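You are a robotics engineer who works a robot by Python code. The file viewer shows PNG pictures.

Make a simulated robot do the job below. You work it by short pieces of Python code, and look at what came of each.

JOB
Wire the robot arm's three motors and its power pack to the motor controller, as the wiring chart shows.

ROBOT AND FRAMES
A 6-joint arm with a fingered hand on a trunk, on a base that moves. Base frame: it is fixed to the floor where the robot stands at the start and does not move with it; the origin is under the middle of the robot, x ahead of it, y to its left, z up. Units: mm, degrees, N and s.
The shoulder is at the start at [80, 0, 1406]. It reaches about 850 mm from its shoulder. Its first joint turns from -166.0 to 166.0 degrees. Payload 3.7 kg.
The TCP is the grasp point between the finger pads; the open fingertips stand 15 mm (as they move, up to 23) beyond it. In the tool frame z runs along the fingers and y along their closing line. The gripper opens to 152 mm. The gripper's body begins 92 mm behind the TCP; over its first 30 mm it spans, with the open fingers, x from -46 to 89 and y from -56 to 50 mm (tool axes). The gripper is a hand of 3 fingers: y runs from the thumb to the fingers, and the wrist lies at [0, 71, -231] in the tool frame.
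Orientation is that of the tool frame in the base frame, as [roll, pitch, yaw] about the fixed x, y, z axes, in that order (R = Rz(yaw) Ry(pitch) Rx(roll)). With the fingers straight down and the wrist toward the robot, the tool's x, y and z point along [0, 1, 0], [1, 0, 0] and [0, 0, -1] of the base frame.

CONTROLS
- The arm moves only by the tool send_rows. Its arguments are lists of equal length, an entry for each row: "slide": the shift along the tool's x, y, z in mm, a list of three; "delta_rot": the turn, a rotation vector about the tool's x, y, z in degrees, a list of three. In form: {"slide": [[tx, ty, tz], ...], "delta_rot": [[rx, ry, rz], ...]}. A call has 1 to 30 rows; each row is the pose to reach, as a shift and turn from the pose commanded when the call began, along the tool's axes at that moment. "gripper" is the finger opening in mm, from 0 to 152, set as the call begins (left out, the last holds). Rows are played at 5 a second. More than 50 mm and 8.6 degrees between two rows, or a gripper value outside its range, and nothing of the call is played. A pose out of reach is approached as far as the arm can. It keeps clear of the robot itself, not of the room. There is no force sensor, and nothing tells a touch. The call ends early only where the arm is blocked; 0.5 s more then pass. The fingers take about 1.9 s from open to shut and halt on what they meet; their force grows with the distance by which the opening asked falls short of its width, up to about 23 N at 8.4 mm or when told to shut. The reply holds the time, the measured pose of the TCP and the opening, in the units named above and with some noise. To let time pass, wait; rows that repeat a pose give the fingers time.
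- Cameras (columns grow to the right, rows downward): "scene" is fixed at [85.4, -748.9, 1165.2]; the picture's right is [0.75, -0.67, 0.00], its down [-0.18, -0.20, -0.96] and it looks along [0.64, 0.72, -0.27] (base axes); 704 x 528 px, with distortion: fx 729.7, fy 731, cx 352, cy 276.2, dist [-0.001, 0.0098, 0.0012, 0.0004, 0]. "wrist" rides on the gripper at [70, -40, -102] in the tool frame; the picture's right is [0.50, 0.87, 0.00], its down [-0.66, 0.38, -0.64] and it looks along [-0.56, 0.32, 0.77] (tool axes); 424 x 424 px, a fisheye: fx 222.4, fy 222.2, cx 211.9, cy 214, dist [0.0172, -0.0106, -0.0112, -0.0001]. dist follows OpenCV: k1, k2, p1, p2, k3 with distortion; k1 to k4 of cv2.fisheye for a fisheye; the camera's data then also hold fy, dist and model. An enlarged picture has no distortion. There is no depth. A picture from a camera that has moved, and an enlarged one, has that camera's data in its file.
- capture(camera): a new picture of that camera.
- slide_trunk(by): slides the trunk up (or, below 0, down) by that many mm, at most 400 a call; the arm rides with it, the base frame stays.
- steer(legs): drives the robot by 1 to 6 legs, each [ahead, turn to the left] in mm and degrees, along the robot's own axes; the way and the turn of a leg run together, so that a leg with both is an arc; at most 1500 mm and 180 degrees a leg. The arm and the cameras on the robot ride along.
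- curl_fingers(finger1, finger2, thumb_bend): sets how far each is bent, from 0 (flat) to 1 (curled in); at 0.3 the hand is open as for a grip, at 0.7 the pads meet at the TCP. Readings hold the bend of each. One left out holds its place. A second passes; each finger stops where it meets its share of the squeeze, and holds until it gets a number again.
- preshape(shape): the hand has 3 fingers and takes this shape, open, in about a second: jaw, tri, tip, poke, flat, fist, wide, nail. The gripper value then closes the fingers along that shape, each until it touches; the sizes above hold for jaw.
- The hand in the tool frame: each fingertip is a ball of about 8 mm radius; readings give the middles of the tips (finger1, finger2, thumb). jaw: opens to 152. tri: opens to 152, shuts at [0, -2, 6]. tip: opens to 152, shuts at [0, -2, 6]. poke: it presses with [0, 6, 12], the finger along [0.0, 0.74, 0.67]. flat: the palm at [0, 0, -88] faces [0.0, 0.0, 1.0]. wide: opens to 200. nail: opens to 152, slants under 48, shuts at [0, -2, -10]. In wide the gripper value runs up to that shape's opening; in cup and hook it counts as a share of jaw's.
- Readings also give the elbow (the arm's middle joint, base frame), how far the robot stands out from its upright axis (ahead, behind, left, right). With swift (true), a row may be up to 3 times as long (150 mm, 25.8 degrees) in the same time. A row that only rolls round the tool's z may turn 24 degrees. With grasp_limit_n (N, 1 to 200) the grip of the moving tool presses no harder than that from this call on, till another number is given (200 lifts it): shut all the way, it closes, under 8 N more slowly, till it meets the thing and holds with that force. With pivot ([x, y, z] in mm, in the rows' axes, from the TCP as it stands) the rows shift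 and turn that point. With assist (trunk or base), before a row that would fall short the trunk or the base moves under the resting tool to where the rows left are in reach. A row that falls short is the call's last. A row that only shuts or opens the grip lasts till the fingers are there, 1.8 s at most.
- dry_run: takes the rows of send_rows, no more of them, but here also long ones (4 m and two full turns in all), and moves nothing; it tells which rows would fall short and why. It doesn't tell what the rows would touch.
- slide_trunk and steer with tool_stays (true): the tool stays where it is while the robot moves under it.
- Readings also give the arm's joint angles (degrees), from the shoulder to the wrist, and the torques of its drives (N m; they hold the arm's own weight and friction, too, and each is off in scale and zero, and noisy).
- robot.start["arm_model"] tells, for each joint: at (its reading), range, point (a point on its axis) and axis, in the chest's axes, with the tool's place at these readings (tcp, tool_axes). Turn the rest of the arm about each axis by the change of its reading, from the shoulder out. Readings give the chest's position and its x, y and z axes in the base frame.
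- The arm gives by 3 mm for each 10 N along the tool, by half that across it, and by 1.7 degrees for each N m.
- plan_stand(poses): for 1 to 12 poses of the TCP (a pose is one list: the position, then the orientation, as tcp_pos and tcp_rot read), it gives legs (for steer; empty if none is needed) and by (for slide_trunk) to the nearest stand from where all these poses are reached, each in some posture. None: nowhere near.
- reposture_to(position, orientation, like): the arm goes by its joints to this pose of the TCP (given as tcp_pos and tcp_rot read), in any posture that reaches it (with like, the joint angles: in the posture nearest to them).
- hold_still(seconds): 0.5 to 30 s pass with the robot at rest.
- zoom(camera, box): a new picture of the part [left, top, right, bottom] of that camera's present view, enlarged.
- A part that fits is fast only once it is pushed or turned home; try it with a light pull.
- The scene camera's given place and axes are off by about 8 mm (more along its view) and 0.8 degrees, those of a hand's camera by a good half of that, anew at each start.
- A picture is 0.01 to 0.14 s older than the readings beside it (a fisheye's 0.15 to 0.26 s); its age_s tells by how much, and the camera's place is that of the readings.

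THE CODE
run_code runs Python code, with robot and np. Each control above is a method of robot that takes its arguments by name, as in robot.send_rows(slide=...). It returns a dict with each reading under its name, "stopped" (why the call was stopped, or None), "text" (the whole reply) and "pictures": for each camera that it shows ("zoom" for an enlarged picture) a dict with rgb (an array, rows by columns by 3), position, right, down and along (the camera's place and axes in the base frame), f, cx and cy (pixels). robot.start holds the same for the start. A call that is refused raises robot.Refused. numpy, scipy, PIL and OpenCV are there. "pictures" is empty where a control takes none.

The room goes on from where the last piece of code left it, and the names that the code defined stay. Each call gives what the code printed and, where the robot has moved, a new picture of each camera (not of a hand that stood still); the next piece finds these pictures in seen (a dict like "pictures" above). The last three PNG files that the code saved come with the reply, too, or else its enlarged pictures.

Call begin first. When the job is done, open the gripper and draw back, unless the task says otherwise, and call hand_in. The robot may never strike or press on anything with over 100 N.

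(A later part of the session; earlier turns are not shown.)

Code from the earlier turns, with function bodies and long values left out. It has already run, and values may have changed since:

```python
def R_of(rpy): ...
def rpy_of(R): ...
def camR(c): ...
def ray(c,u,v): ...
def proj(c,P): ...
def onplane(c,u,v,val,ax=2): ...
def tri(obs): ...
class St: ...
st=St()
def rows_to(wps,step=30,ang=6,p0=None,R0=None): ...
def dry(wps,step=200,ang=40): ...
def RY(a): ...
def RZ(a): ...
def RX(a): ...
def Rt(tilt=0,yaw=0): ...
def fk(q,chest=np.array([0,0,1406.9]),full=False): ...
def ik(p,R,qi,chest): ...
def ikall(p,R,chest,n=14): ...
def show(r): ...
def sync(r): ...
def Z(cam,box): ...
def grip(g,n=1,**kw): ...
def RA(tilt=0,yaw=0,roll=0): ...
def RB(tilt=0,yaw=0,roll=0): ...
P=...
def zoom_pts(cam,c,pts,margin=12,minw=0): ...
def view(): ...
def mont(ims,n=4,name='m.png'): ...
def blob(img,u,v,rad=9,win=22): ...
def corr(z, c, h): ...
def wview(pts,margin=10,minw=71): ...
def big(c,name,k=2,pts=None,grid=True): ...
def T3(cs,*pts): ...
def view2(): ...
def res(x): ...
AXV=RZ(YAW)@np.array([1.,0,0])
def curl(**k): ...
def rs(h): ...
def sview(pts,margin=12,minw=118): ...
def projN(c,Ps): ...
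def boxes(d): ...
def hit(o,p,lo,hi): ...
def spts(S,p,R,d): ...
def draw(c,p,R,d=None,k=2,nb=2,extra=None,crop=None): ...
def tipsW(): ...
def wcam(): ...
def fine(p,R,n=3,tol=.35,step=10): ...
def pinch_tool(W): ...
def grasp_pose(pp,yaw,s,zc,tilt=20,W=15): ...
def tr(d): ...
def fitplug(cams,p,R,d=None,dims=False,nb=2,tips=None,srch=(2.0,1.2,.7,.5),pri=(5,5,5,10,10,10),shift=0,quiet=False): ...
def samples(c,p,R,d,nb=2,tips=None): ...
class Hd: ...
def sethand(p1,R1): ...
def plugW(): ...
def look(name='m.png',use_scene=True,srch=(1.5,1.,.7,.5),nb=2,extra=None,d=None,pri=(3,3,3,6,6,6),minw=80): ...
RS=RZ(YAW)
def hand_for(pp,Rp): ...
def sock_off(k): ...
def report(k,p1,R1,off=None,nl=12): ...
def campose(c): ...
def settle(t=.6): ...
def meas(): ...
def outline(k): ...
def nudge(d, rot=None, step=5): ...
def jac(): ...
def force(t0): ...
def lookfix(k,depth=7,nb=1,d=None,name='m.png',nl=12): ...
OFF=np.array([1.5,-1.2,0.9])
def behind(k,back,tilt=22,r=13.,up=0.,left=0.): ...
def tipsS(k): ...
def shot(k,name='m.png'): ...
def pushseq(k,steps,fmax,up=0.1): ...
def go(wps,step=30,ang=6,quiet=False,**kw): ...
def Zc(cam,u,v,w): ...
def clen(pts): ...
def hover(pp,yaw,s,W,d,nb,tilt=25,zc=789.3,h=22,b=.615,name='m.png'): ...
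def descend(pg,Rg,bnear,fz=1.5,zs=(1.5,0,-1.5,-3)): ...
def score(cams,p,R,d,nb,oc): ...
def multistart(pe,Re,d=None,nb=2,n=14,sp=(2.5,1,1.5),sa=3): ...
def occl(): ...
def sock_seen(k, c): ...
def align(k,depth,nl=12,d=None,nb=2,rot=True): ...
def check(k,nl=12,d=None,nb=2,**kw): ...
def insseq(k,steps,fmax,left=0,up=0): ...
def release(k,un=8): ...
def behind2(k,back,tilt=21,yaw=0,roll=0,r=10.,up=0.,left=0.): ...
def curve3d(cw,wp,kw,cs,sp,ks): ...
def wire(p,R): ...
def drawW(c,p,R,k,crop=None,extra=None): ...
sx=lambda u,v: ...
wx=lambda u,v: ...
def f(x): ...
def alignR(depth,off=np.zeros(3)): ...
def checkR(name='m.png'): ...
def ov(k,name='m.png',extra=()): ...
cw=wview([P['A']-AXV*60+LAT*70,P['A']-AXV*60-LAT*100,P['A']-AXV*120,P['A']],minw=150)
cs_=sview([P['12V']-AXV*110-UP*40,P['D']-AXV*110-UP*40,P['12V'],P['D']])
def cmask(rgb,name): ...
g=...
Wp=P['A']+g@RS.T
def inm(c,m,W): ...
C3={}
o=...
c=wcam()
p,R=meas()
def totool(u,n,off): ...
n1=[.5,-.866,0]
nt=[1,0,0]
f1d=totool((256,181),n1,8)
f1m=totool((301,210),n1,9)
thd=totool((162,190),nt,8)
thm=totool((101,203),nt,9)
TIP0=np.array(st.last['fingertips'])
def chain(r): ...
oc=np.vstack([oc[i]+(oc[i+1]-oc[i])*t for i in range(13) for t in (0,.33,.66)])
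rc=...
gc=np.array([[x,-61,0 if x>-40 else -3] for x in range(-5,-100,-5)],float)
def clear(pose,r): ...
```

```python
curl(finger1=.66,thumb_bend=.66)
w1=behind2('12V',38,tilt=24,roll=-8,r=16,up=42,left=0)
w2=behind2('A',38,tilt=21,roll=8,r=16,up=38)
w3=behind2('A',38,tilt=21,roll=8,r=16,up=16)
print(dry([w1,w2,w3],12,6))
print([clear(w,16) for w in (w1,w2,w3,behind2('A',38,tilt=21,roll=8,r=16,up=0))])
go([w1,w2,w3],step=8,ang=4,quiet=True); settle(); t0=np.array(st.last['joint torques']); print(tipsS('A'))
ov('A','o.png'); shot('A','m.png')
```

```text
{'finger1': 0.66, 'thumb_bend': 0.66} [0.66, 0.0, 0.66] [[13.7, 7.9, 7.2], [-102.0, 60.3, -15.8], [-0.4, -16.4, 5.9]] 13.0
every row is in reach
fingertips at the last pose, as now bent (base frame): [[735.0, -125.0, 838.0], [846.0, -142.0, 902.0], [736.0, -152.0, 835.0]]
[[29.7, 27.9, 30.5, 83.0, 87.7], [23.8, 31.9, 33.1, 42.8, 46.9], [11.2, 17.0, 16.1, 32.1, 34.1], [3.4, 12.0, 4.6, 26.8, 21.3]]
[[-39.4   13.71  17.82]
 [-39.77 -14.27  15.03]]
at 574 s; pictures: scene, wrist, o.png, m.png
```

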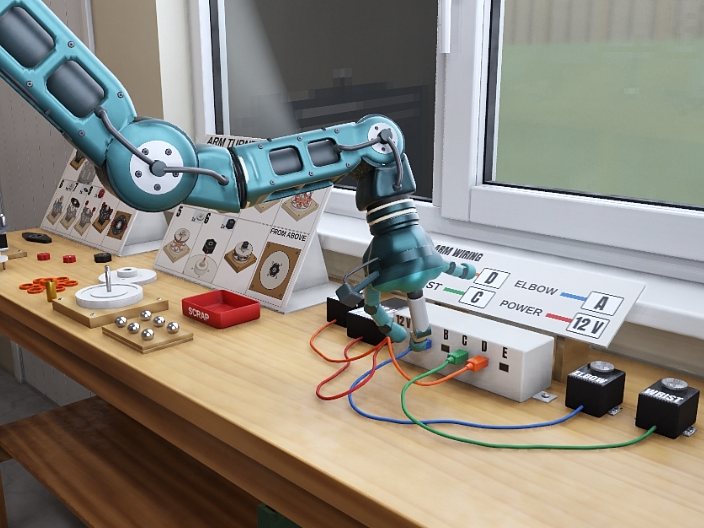

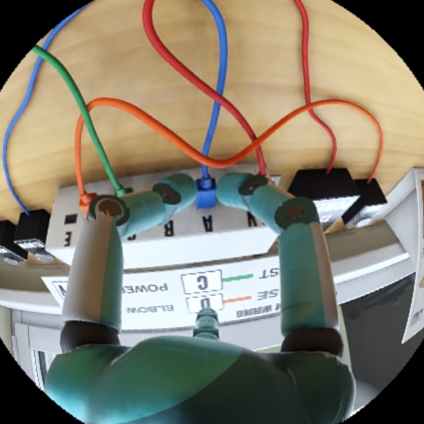

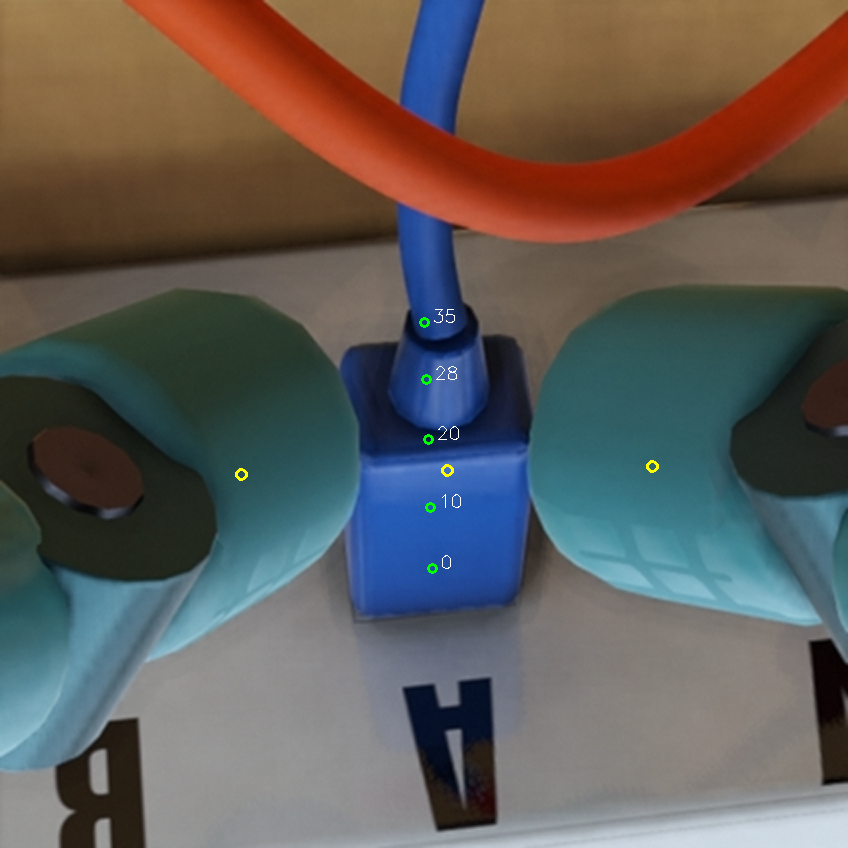

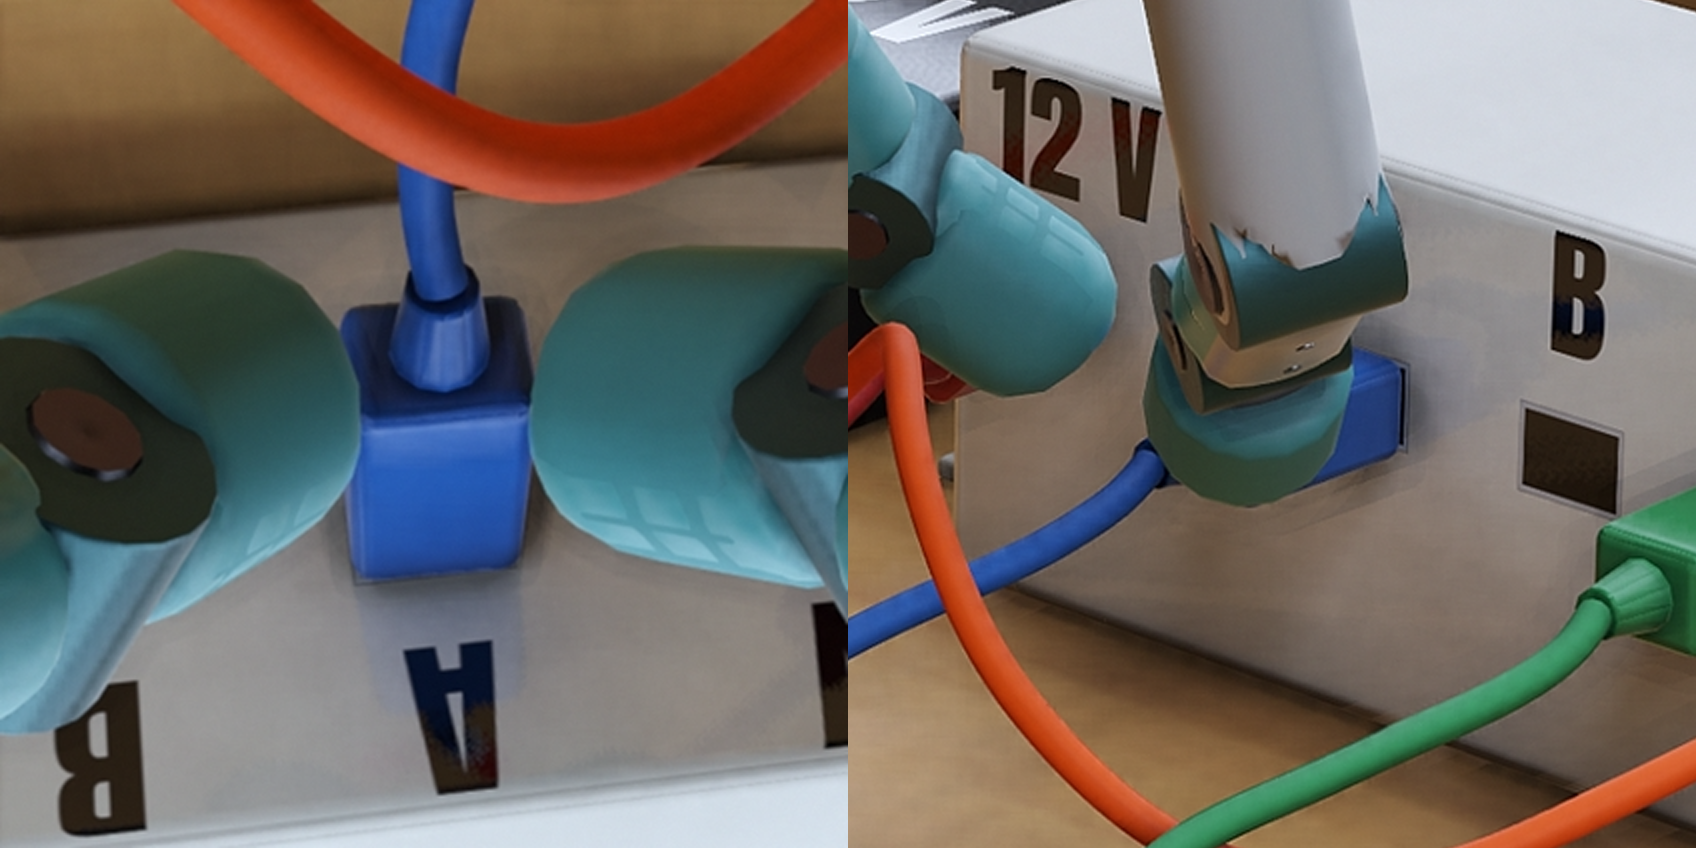

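```python
nudge([1,0,-16.5],step=4); print('F',force(t0),tipsS('A').ravel())
ov('A','o.png'); shot('A','m.png')
```

```text
m-cmd [ 0.06 -1.1   1.17] tq [0.48, 14.12, 0.21, 5.54, -0.47, 0.13, 0.0] [13.7, 7.9, 7.2] [-0.4, -16.4, 5.9]
F [ 0.05  0.21 -0.17] [-37.89  13.9    0.63 -38.19 -14.09  -2.16]
at 576 s; pictures: scene, wrist, o.png, m.png
```

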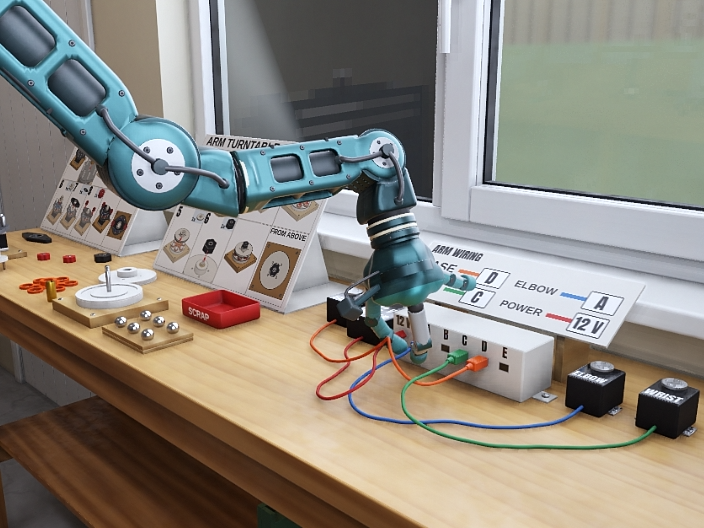

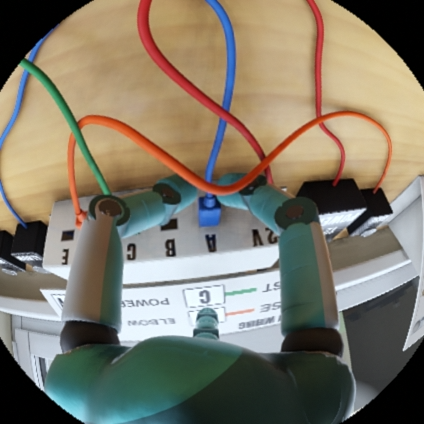

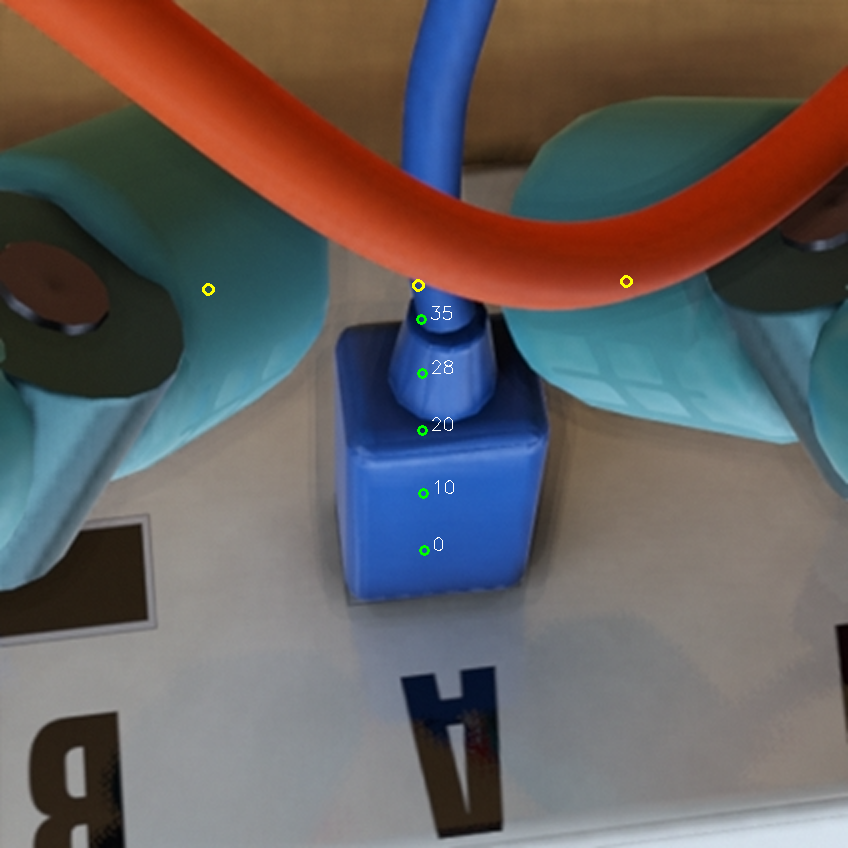

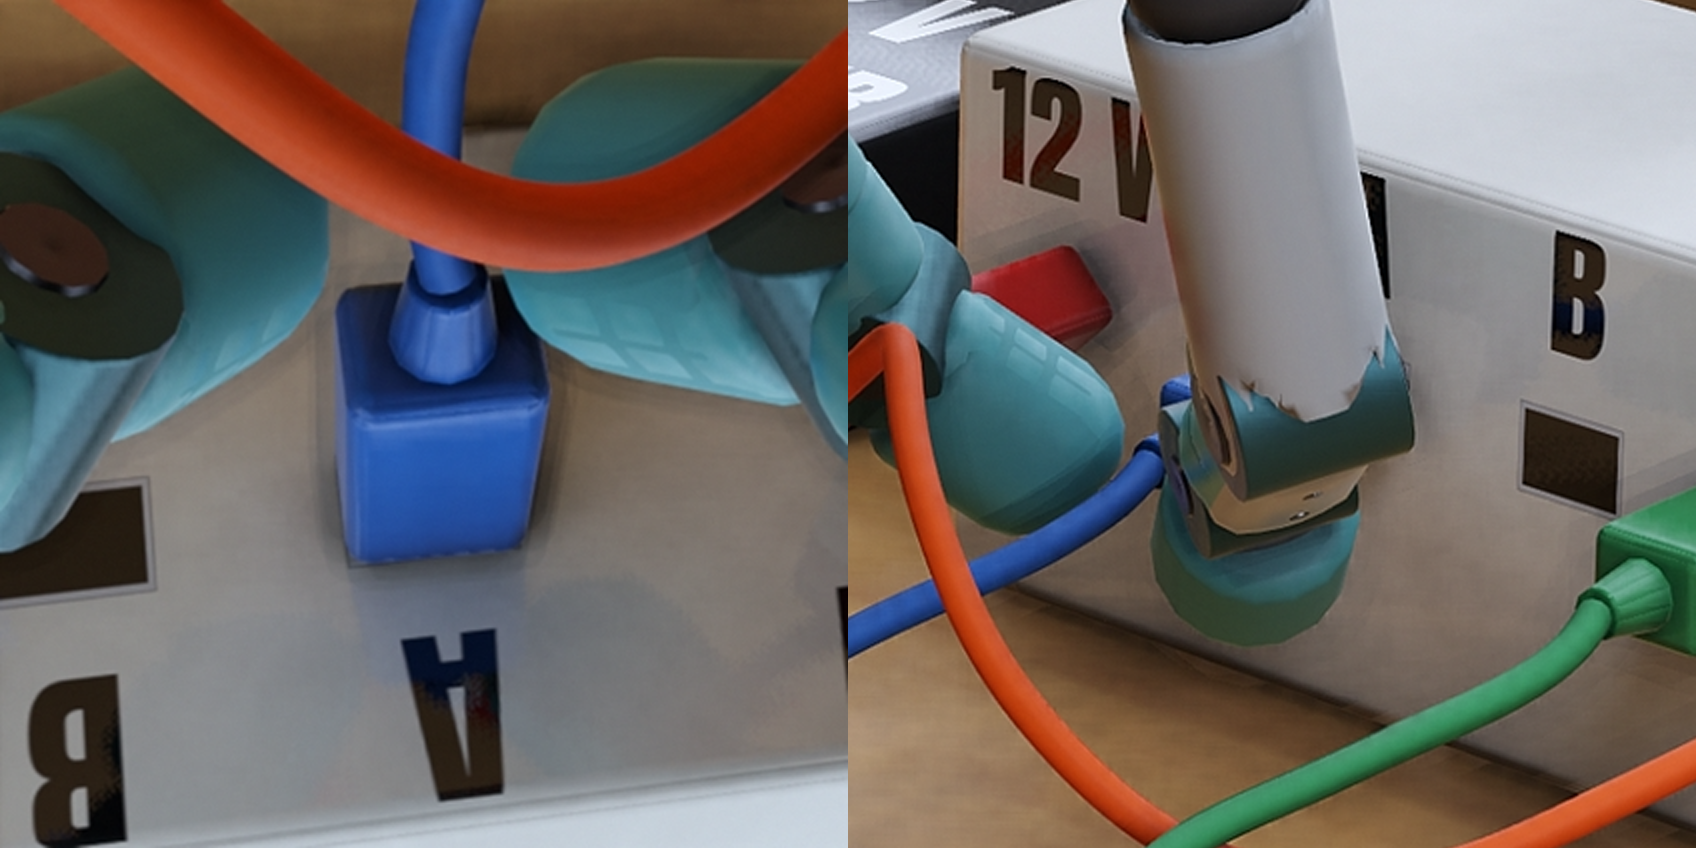

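```python
nudge([1.5,1.2,1.8],step=2); 
curl(finger1=.685,thumb_bend=.68); settle(.5); print('F',force(t0),tipsS('A').ravel())
ov('A','o.png')
insseq('A',[2,2,2],12)
```

```text
m-cmd [ 0.68 -0.98  1.98] tq [0.13, 14.46, 0.72, 5.44, -0.49, 0.14, 0.04] [13.7, 7.9, 7.2] [-0.4, -16.4, 5.9]
{'finger1': 0.685, 'thumb_bend': 0.68} [0.68, 0.0, 0.68] [[10.9, 5.8, 6.1], [-102.0, 60.3, -15.8], [-0.3, -12.2, 6.7]] 6.1
F [-0.49  0.57  0.65] [-34.35  11.79   3.19 -34.03  -9.12   1.08]
m-cmd [ 1.53 -1.51  2.02] tq [0.41, 14.62, 0.26, 5.51, -0.4, 0.27, 0.06] [11.2, 5.3, 5.4] [-0.3, -12.2, 6.7]
F [ 1.    0.07 -0.38] [-32.72  10.95   4.75 -31.1   -9.63   1.  ]
m-cmd [-0.51 -0.8   0.76] tq [0.11, 16.35, 0.49, 6.22, -0.33, 0.86, 0.28] [9.4, 5.3, 6.6] [-0.6, -11.8, 2.6]
F [ 3.72 -0.24  0.12] [-30.89  10.86   2.84 -32.19  -9.29   3.72]
m-cmd [-1.19  0.15  2.31] tq [-0.4, 17.03, 0.16, 6.62, -0.25, 1.15, 0.48] [9.4, 5.3, 6.6] [-0.6, -11.8, 2.6]
F [5.24 0.15 0.16] [-29.59  11.81   4.39 -30.9   -8.34   5.27]
at 582 s; pictures: scene, wrist, o.png, a.png
```

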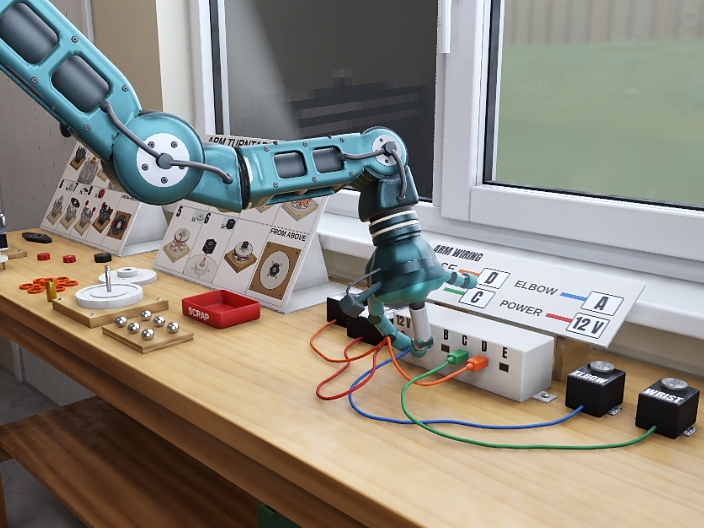

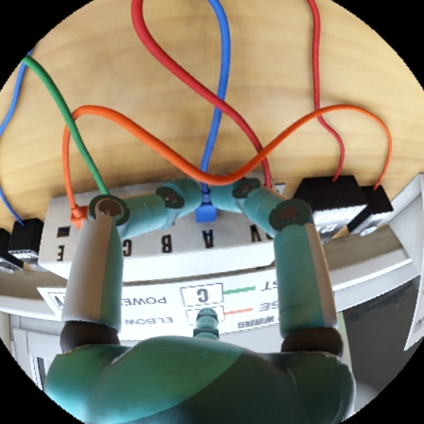

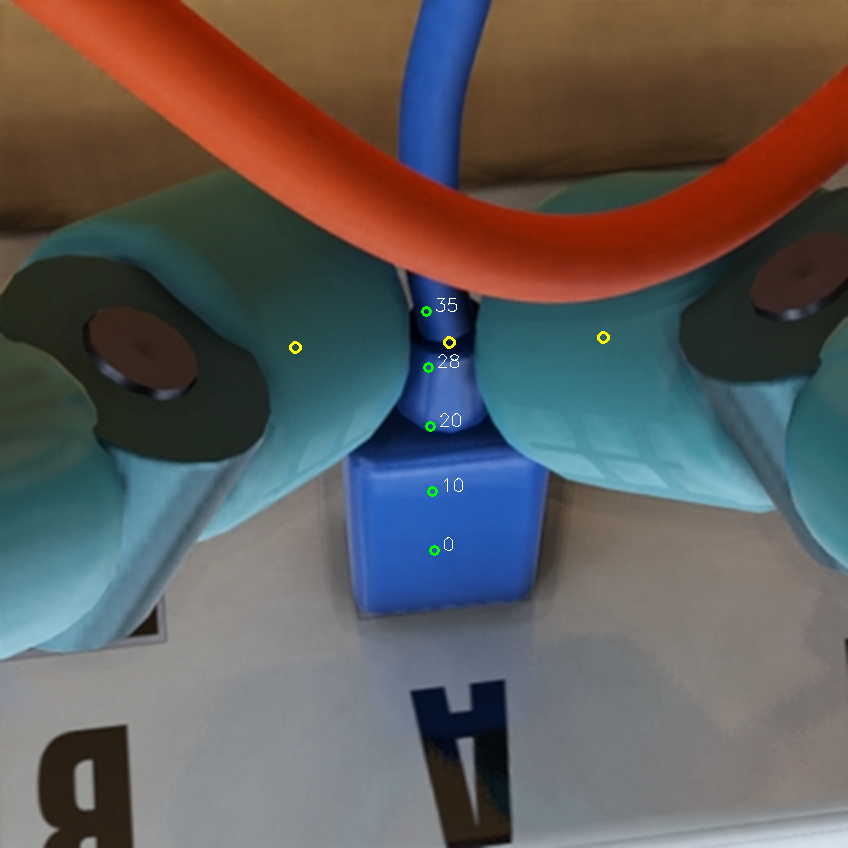

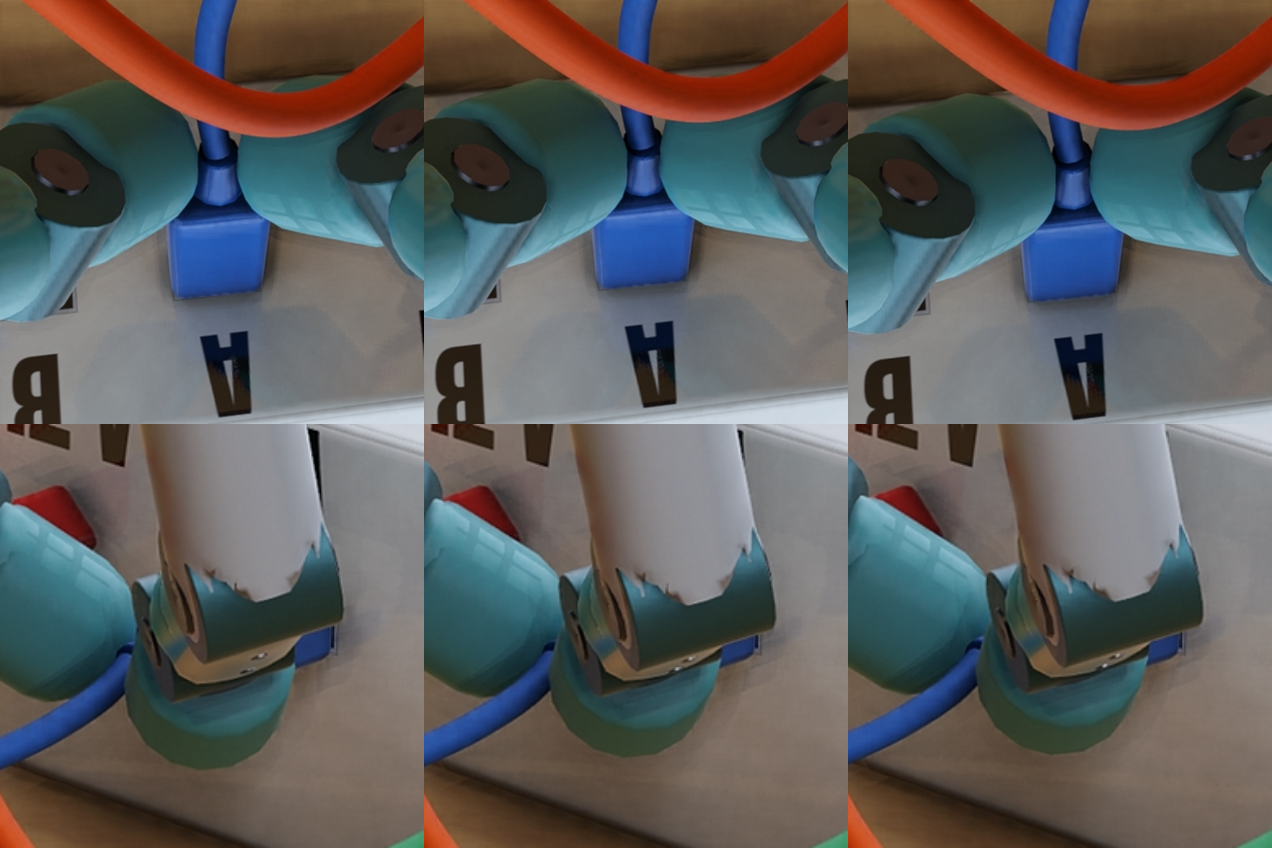

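```python
insseq('A',[2,2.5,2.5,2.5],12.5,up=-1.8)
```

```text
m-cmd [-3.03 -2.74  2.68] tq [-1.54, 17.7, 0.38, 6.47, 0.16, 1.58, 0.6] [12.2, 7.5, 6.4] [0.1, -13.1, 5.6]
F [ 8.15  1.34 -1.32] [-30.72  12.22   3.13 -30.85 -11.54   0.54]
m-cmd [-6.18 -3.24  2.39] tq [-3.8, 19.36, 0.63, 7.86, 1.06, 2.54, 0.84] [11.6, 6.8, 7.6] [-0.5, -11.4, 8.0]
F [12.7   4.17 -1.18] [-30.82  10.97   1.67 -29.43 -10.64  -1.3 ]
at 585 s; pictures: scene, wrist, a.png
```

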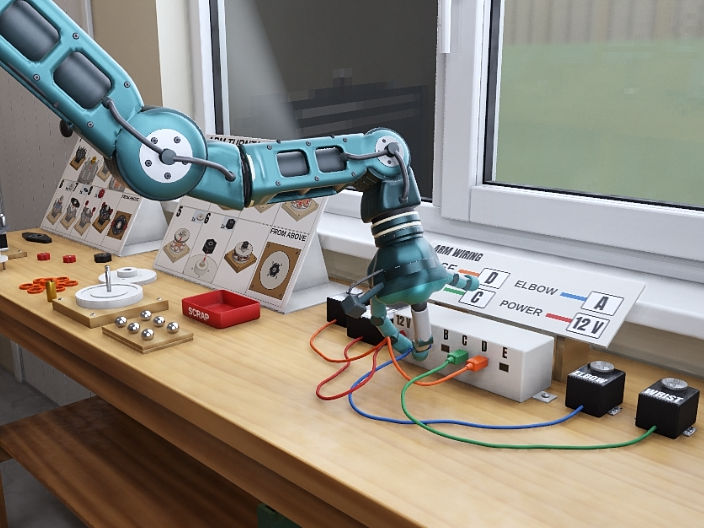

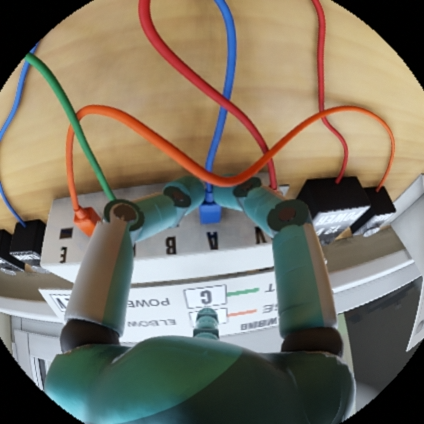

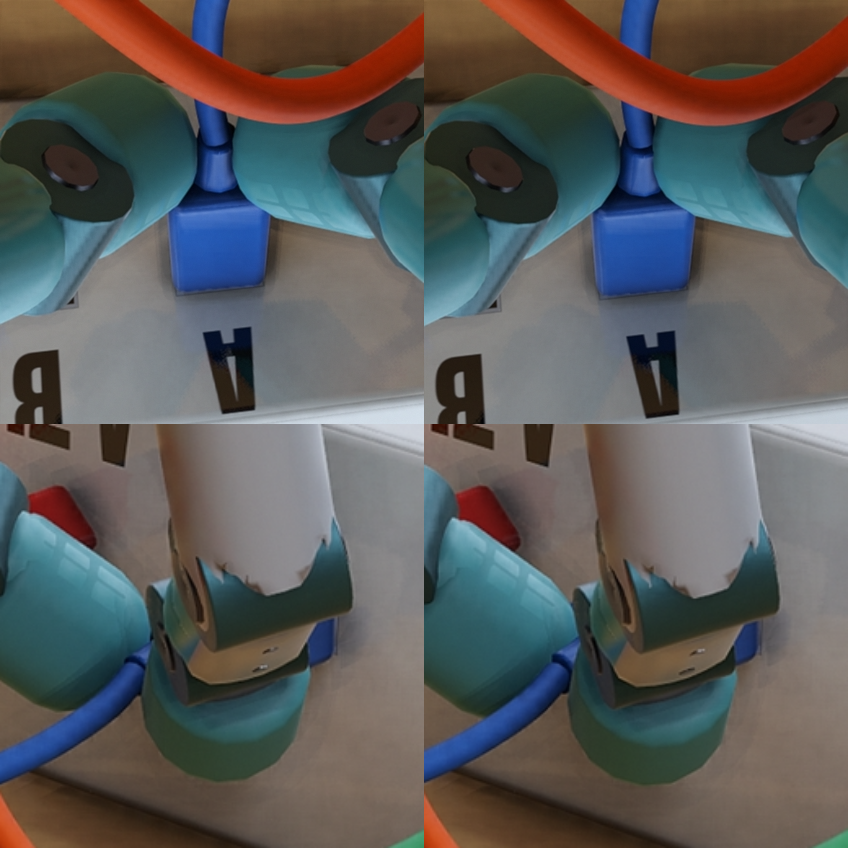

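```python
insseq('A',[1.5],15,left=-2.0,up=.5)
nudge([-13,0,0],step=2.5); print('F',force(t0),tipsS('A').ravel())
curl(finger1=.655,thumb_bend=.655); settle(.5); print('F',force(t0),tipsS('A').ravel())
nudge([0,0,38],step=6); print('F',force(t0),tipsS('A').ravel())
c=sview([P['12V']-AXV*30,P['D']-AXV*30,P['12V'],P['D']]); big(c,'s.png',2)
shot('A','m.png')
```

```text
m-cmd [-8.63 -2.17  1.43] tq [-2.97, 20.14, 0.6, 8.18, 0.91, 2.94, 1.01] [11.6, 6.8, 7.6] [-0.3, -9.7, 8.1]
F [14.3   2.2  -1.77] [-31.82  10.04   1.23 -29.74 -10.03  -1.39]
m-cmd [ 0.43 -0.5   2.39] tq [0.53, 14.72, 0.2, 5.32, -0.46, 0.14, 0.02] [11.2, 6.4, 6.5] [0.1, -12.6, 5.9]
F [ 0.55 -0.03 -0.04] [-35.93  11.01   3.14 -36.05 -10.86   0.63]
{'finger1': 0.655, 'thumb_bend': 0.655} [0.65, 0.0, 0.65] [[14.9, 9.3, 5.9], [-102.0, 60.3, -15.8], [-0.1, -17.6, 6.0]] 16.1
F [ 0.57  0.42 -0.77] [-37.77  15.22   3.81 -38.18 -15.23  -0.78]
m-cmd [ 1.81 -2.35  1.12] tq [0.06, 14.33, 0.49, 5.16, -0.45, 0.11, 0.02] [14.9, 9.3, 5.9] [-0.1, -17.6, 6.0]
F [ 0.79  0.66 -0.69] [-36.4   13.49  40.42 -36.8  -16.96  35.81]
at 592 s; pictures: scene, wrist, a.png, s.png, m.png
```

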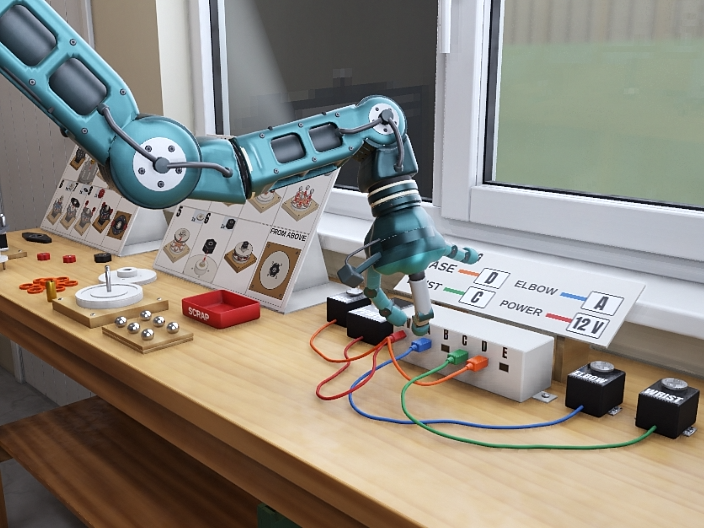

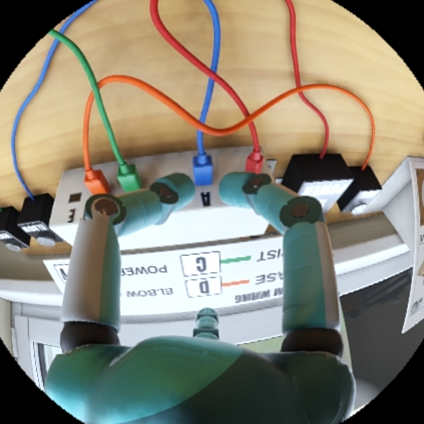

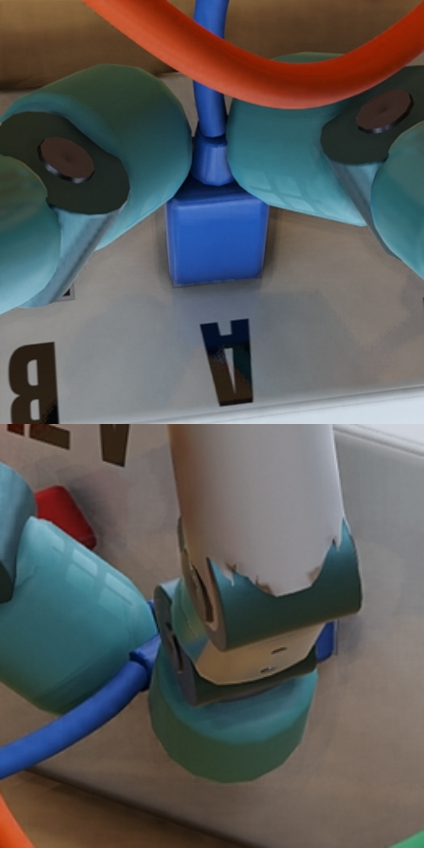

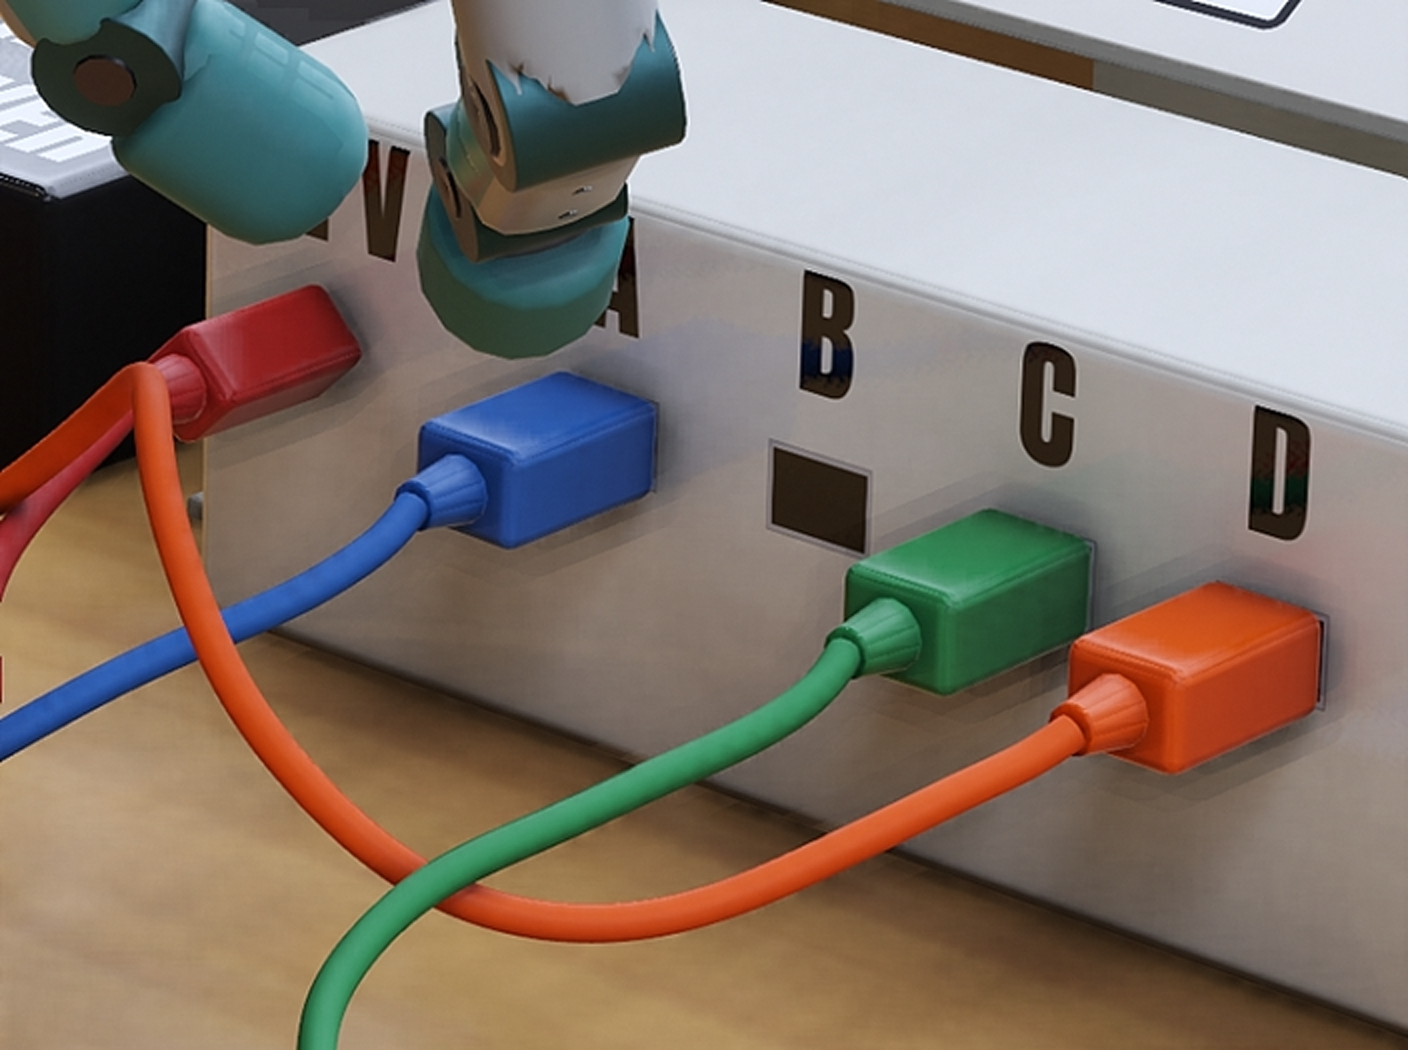

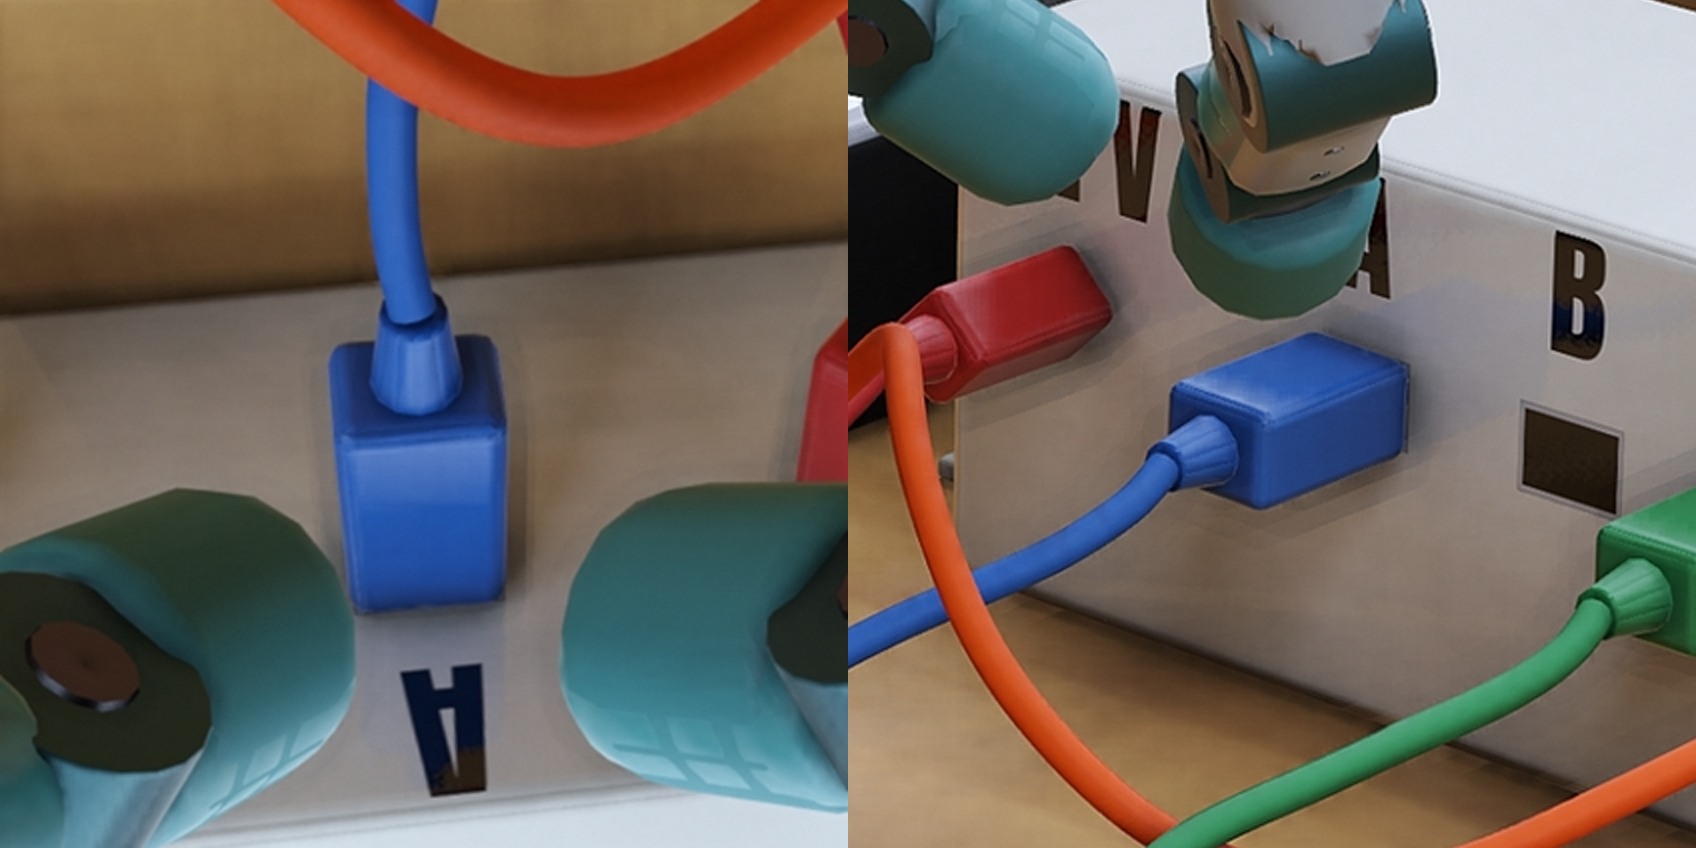

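```python
w1=behind2('C',38,tilt=21,roll=14,r=16,up=42)
w2=behind2('D',38,tilt=21,roll=16,r=16,up=38)
print(dry([w1,w2],12,6))
go([w1,w2],step=10,ang=4,quiet=True); settle(); t0=np.array(st.last['joint torques']); print(tipsS('D'))
ov('D','o.png'); shot('D','m.png')
for up in (30,20,10,0):
  for roll in (10,16,22): print(up,roll,clear(behind2('D',40,tilt=21,roll=roll,r=14,up=up),14),clear(behind2('D',33,tilt=21,roll=roll,r=12,up=up),12))
```

```text
every row is in reach
fingertips at the last pose, as now bent (base frame): [[738.0, -213.0, 862.0], [851.0, -241.0, 922.0], [740.0, -242.0, 854.0]]
[[-38.91  14.56  43.62]
 [-39.16 -14.96  34.87]]
30 10 [38.8, 102.9, 90.1, 19.7, 22.6] [43.2, 102.7, 93.0, 18.2, 23.0]
30 16 [39.8, 105.0, 92.2, 20.8, 23.9] [44.0, 104.7, 95.2, 19.2, 24.1]
30 22 [39.4, 106.8, 94.5, 22.0, 25.1] [43.5, 106.8, 97.4, 20.3, 25.1]
20 10 [31.3, 99.7, 85.9, 12.1, 14.3] [36.2, 99.5, 88.5, 10.3, 15.0]
20 16 [32.2, 101.7, 88.4, 13.1, 15.5] [37.0, 101.4, 91.4, 11.2, 15.9]
20 22 [33.1, 103.8, 90.6, 14.2, 16.7] [37.8, 103.5, 93.5, 12.2, 16.9]
10 10 [24.6, 97.3, 82.0, 6.2, 7.6] [29.5, 97.1, 84.3, 4.1, 8.2]
10 16 [25.5, 99.2, 85.1, 7.0, 8.5] [30.5, 98.9, 87.8, 4.8, 9.3]
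10 22 [26.4, 101.2, 87.4, 7.8, 9.5] [31.3, 100.9, 90.5, 5.6, 10.1]
0 10 [18.3, 95.7, 78.2, 3.6, 2.9] [23.2, 95.4, 80.1, 0.9, 2.6]
0 16 [19.2, 97.4, 82.0, 3.9, 4.5] [24.1, 97.2, 84.4, 1.5, 4.0]
0 22 [20.1, 99.3, 85.1, 4.3, 5.2] [25.1, 99.1, 87.8, 2.0, 5.3]
at 595 s; pictures: scene, wrist, o.png, m.png
```

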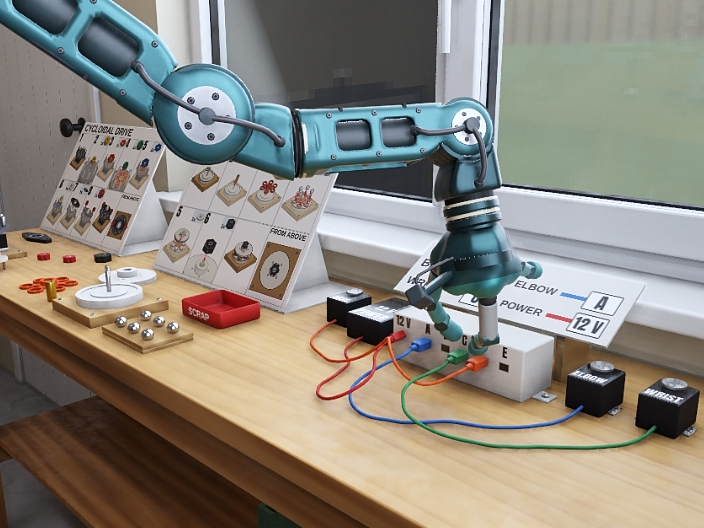

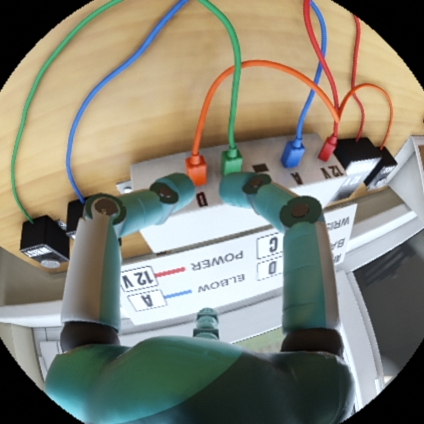

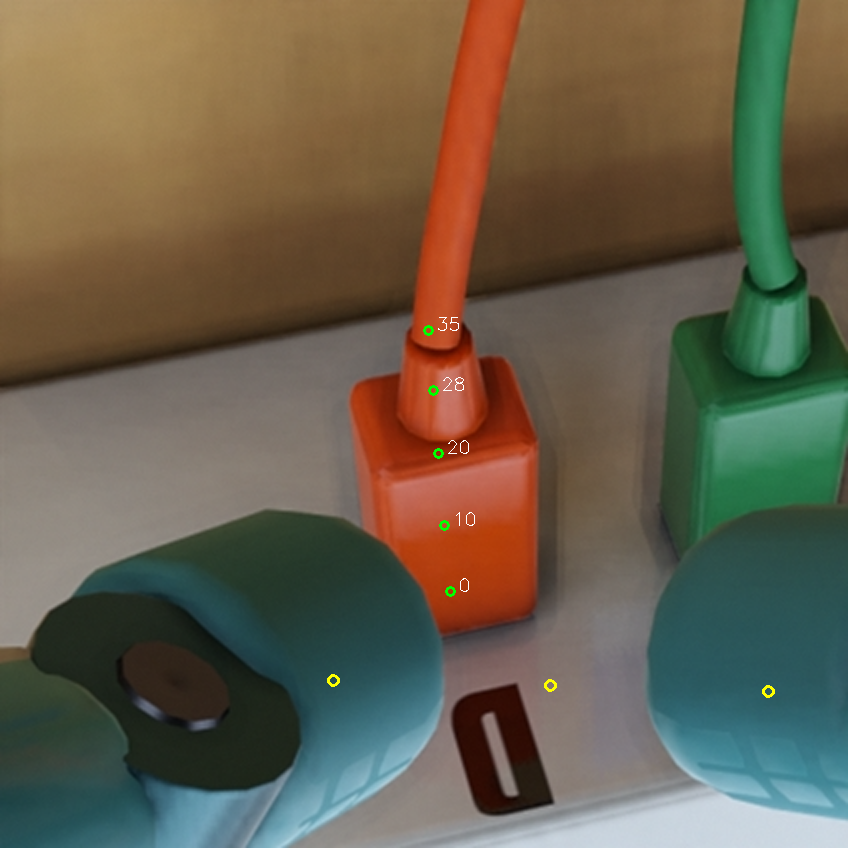

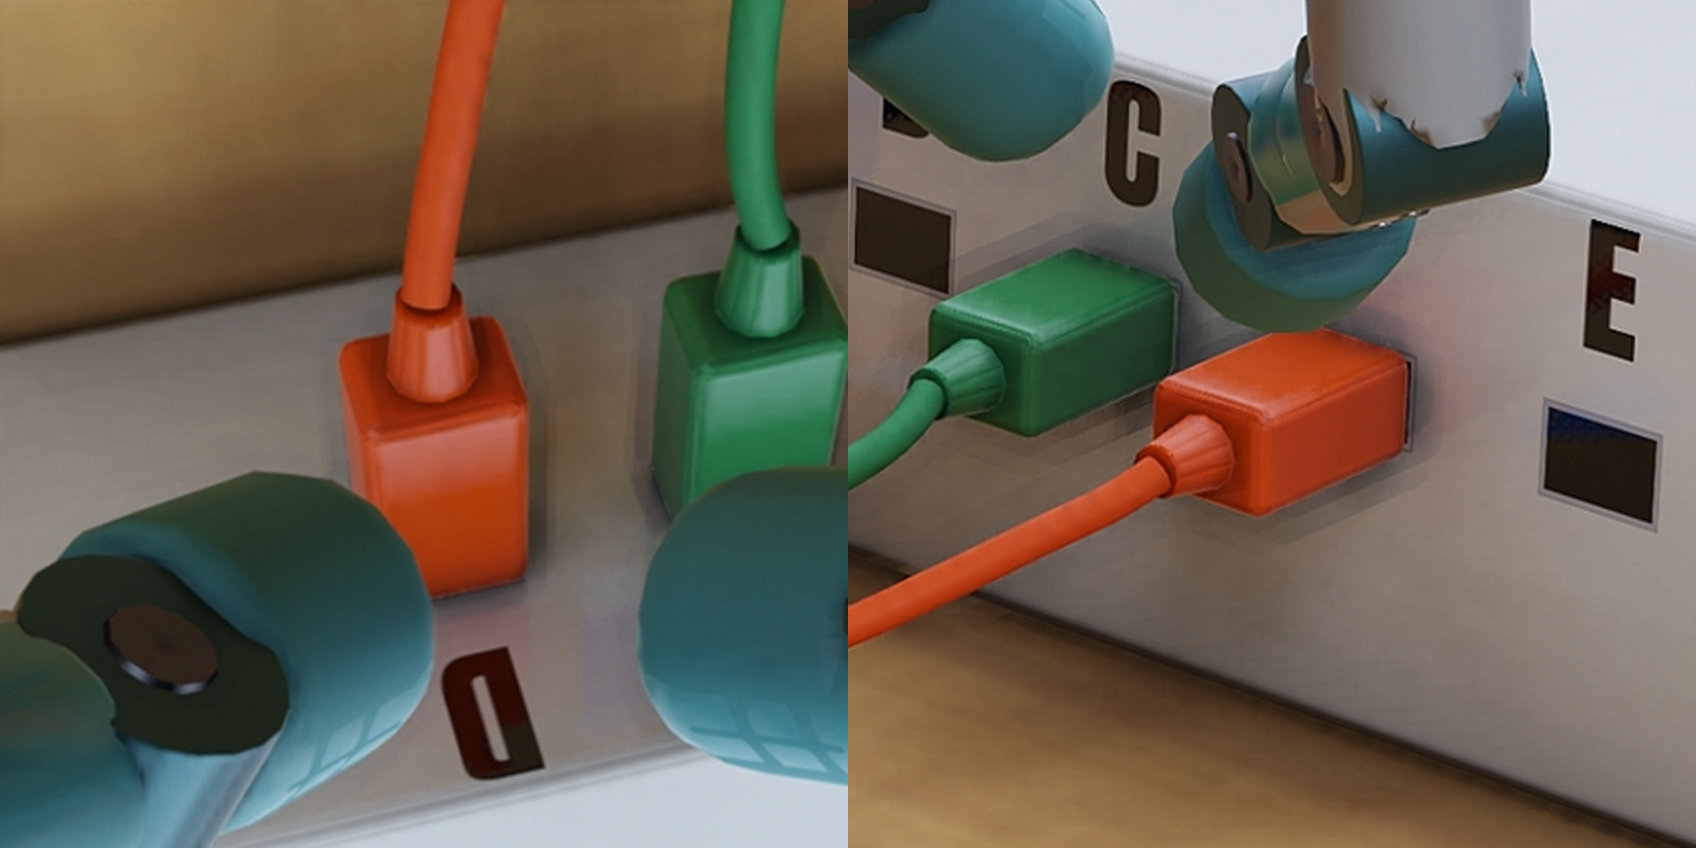

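```python
curl(finger1=.668,thumb_bend=.665)
w=behind2('D',40,tilt=21,roll=16,r=14,up=12,left=1.0)
go(w,step=6,ang=4,quiet=True); settle(); print('F',force(t0),tipsS('D').ravel())
ov('D','o.png'); shot('D','m.png')
```

```text
{'finger1': 0.668, 'thumb_bend': 0.665} [0.66, 0.0, 0.65] [[14.3, 7.4, 5.9], [-102.0, 60.3, -15.8], [-0.1, -17.6, 6.0]] 13.2
F [-0.36  0.12  0.25] [-41.91  13.92  16.5  -41.81 -13.78   8.44]
at 598 s; pictures: scene, wrist, o.png, m.png
```

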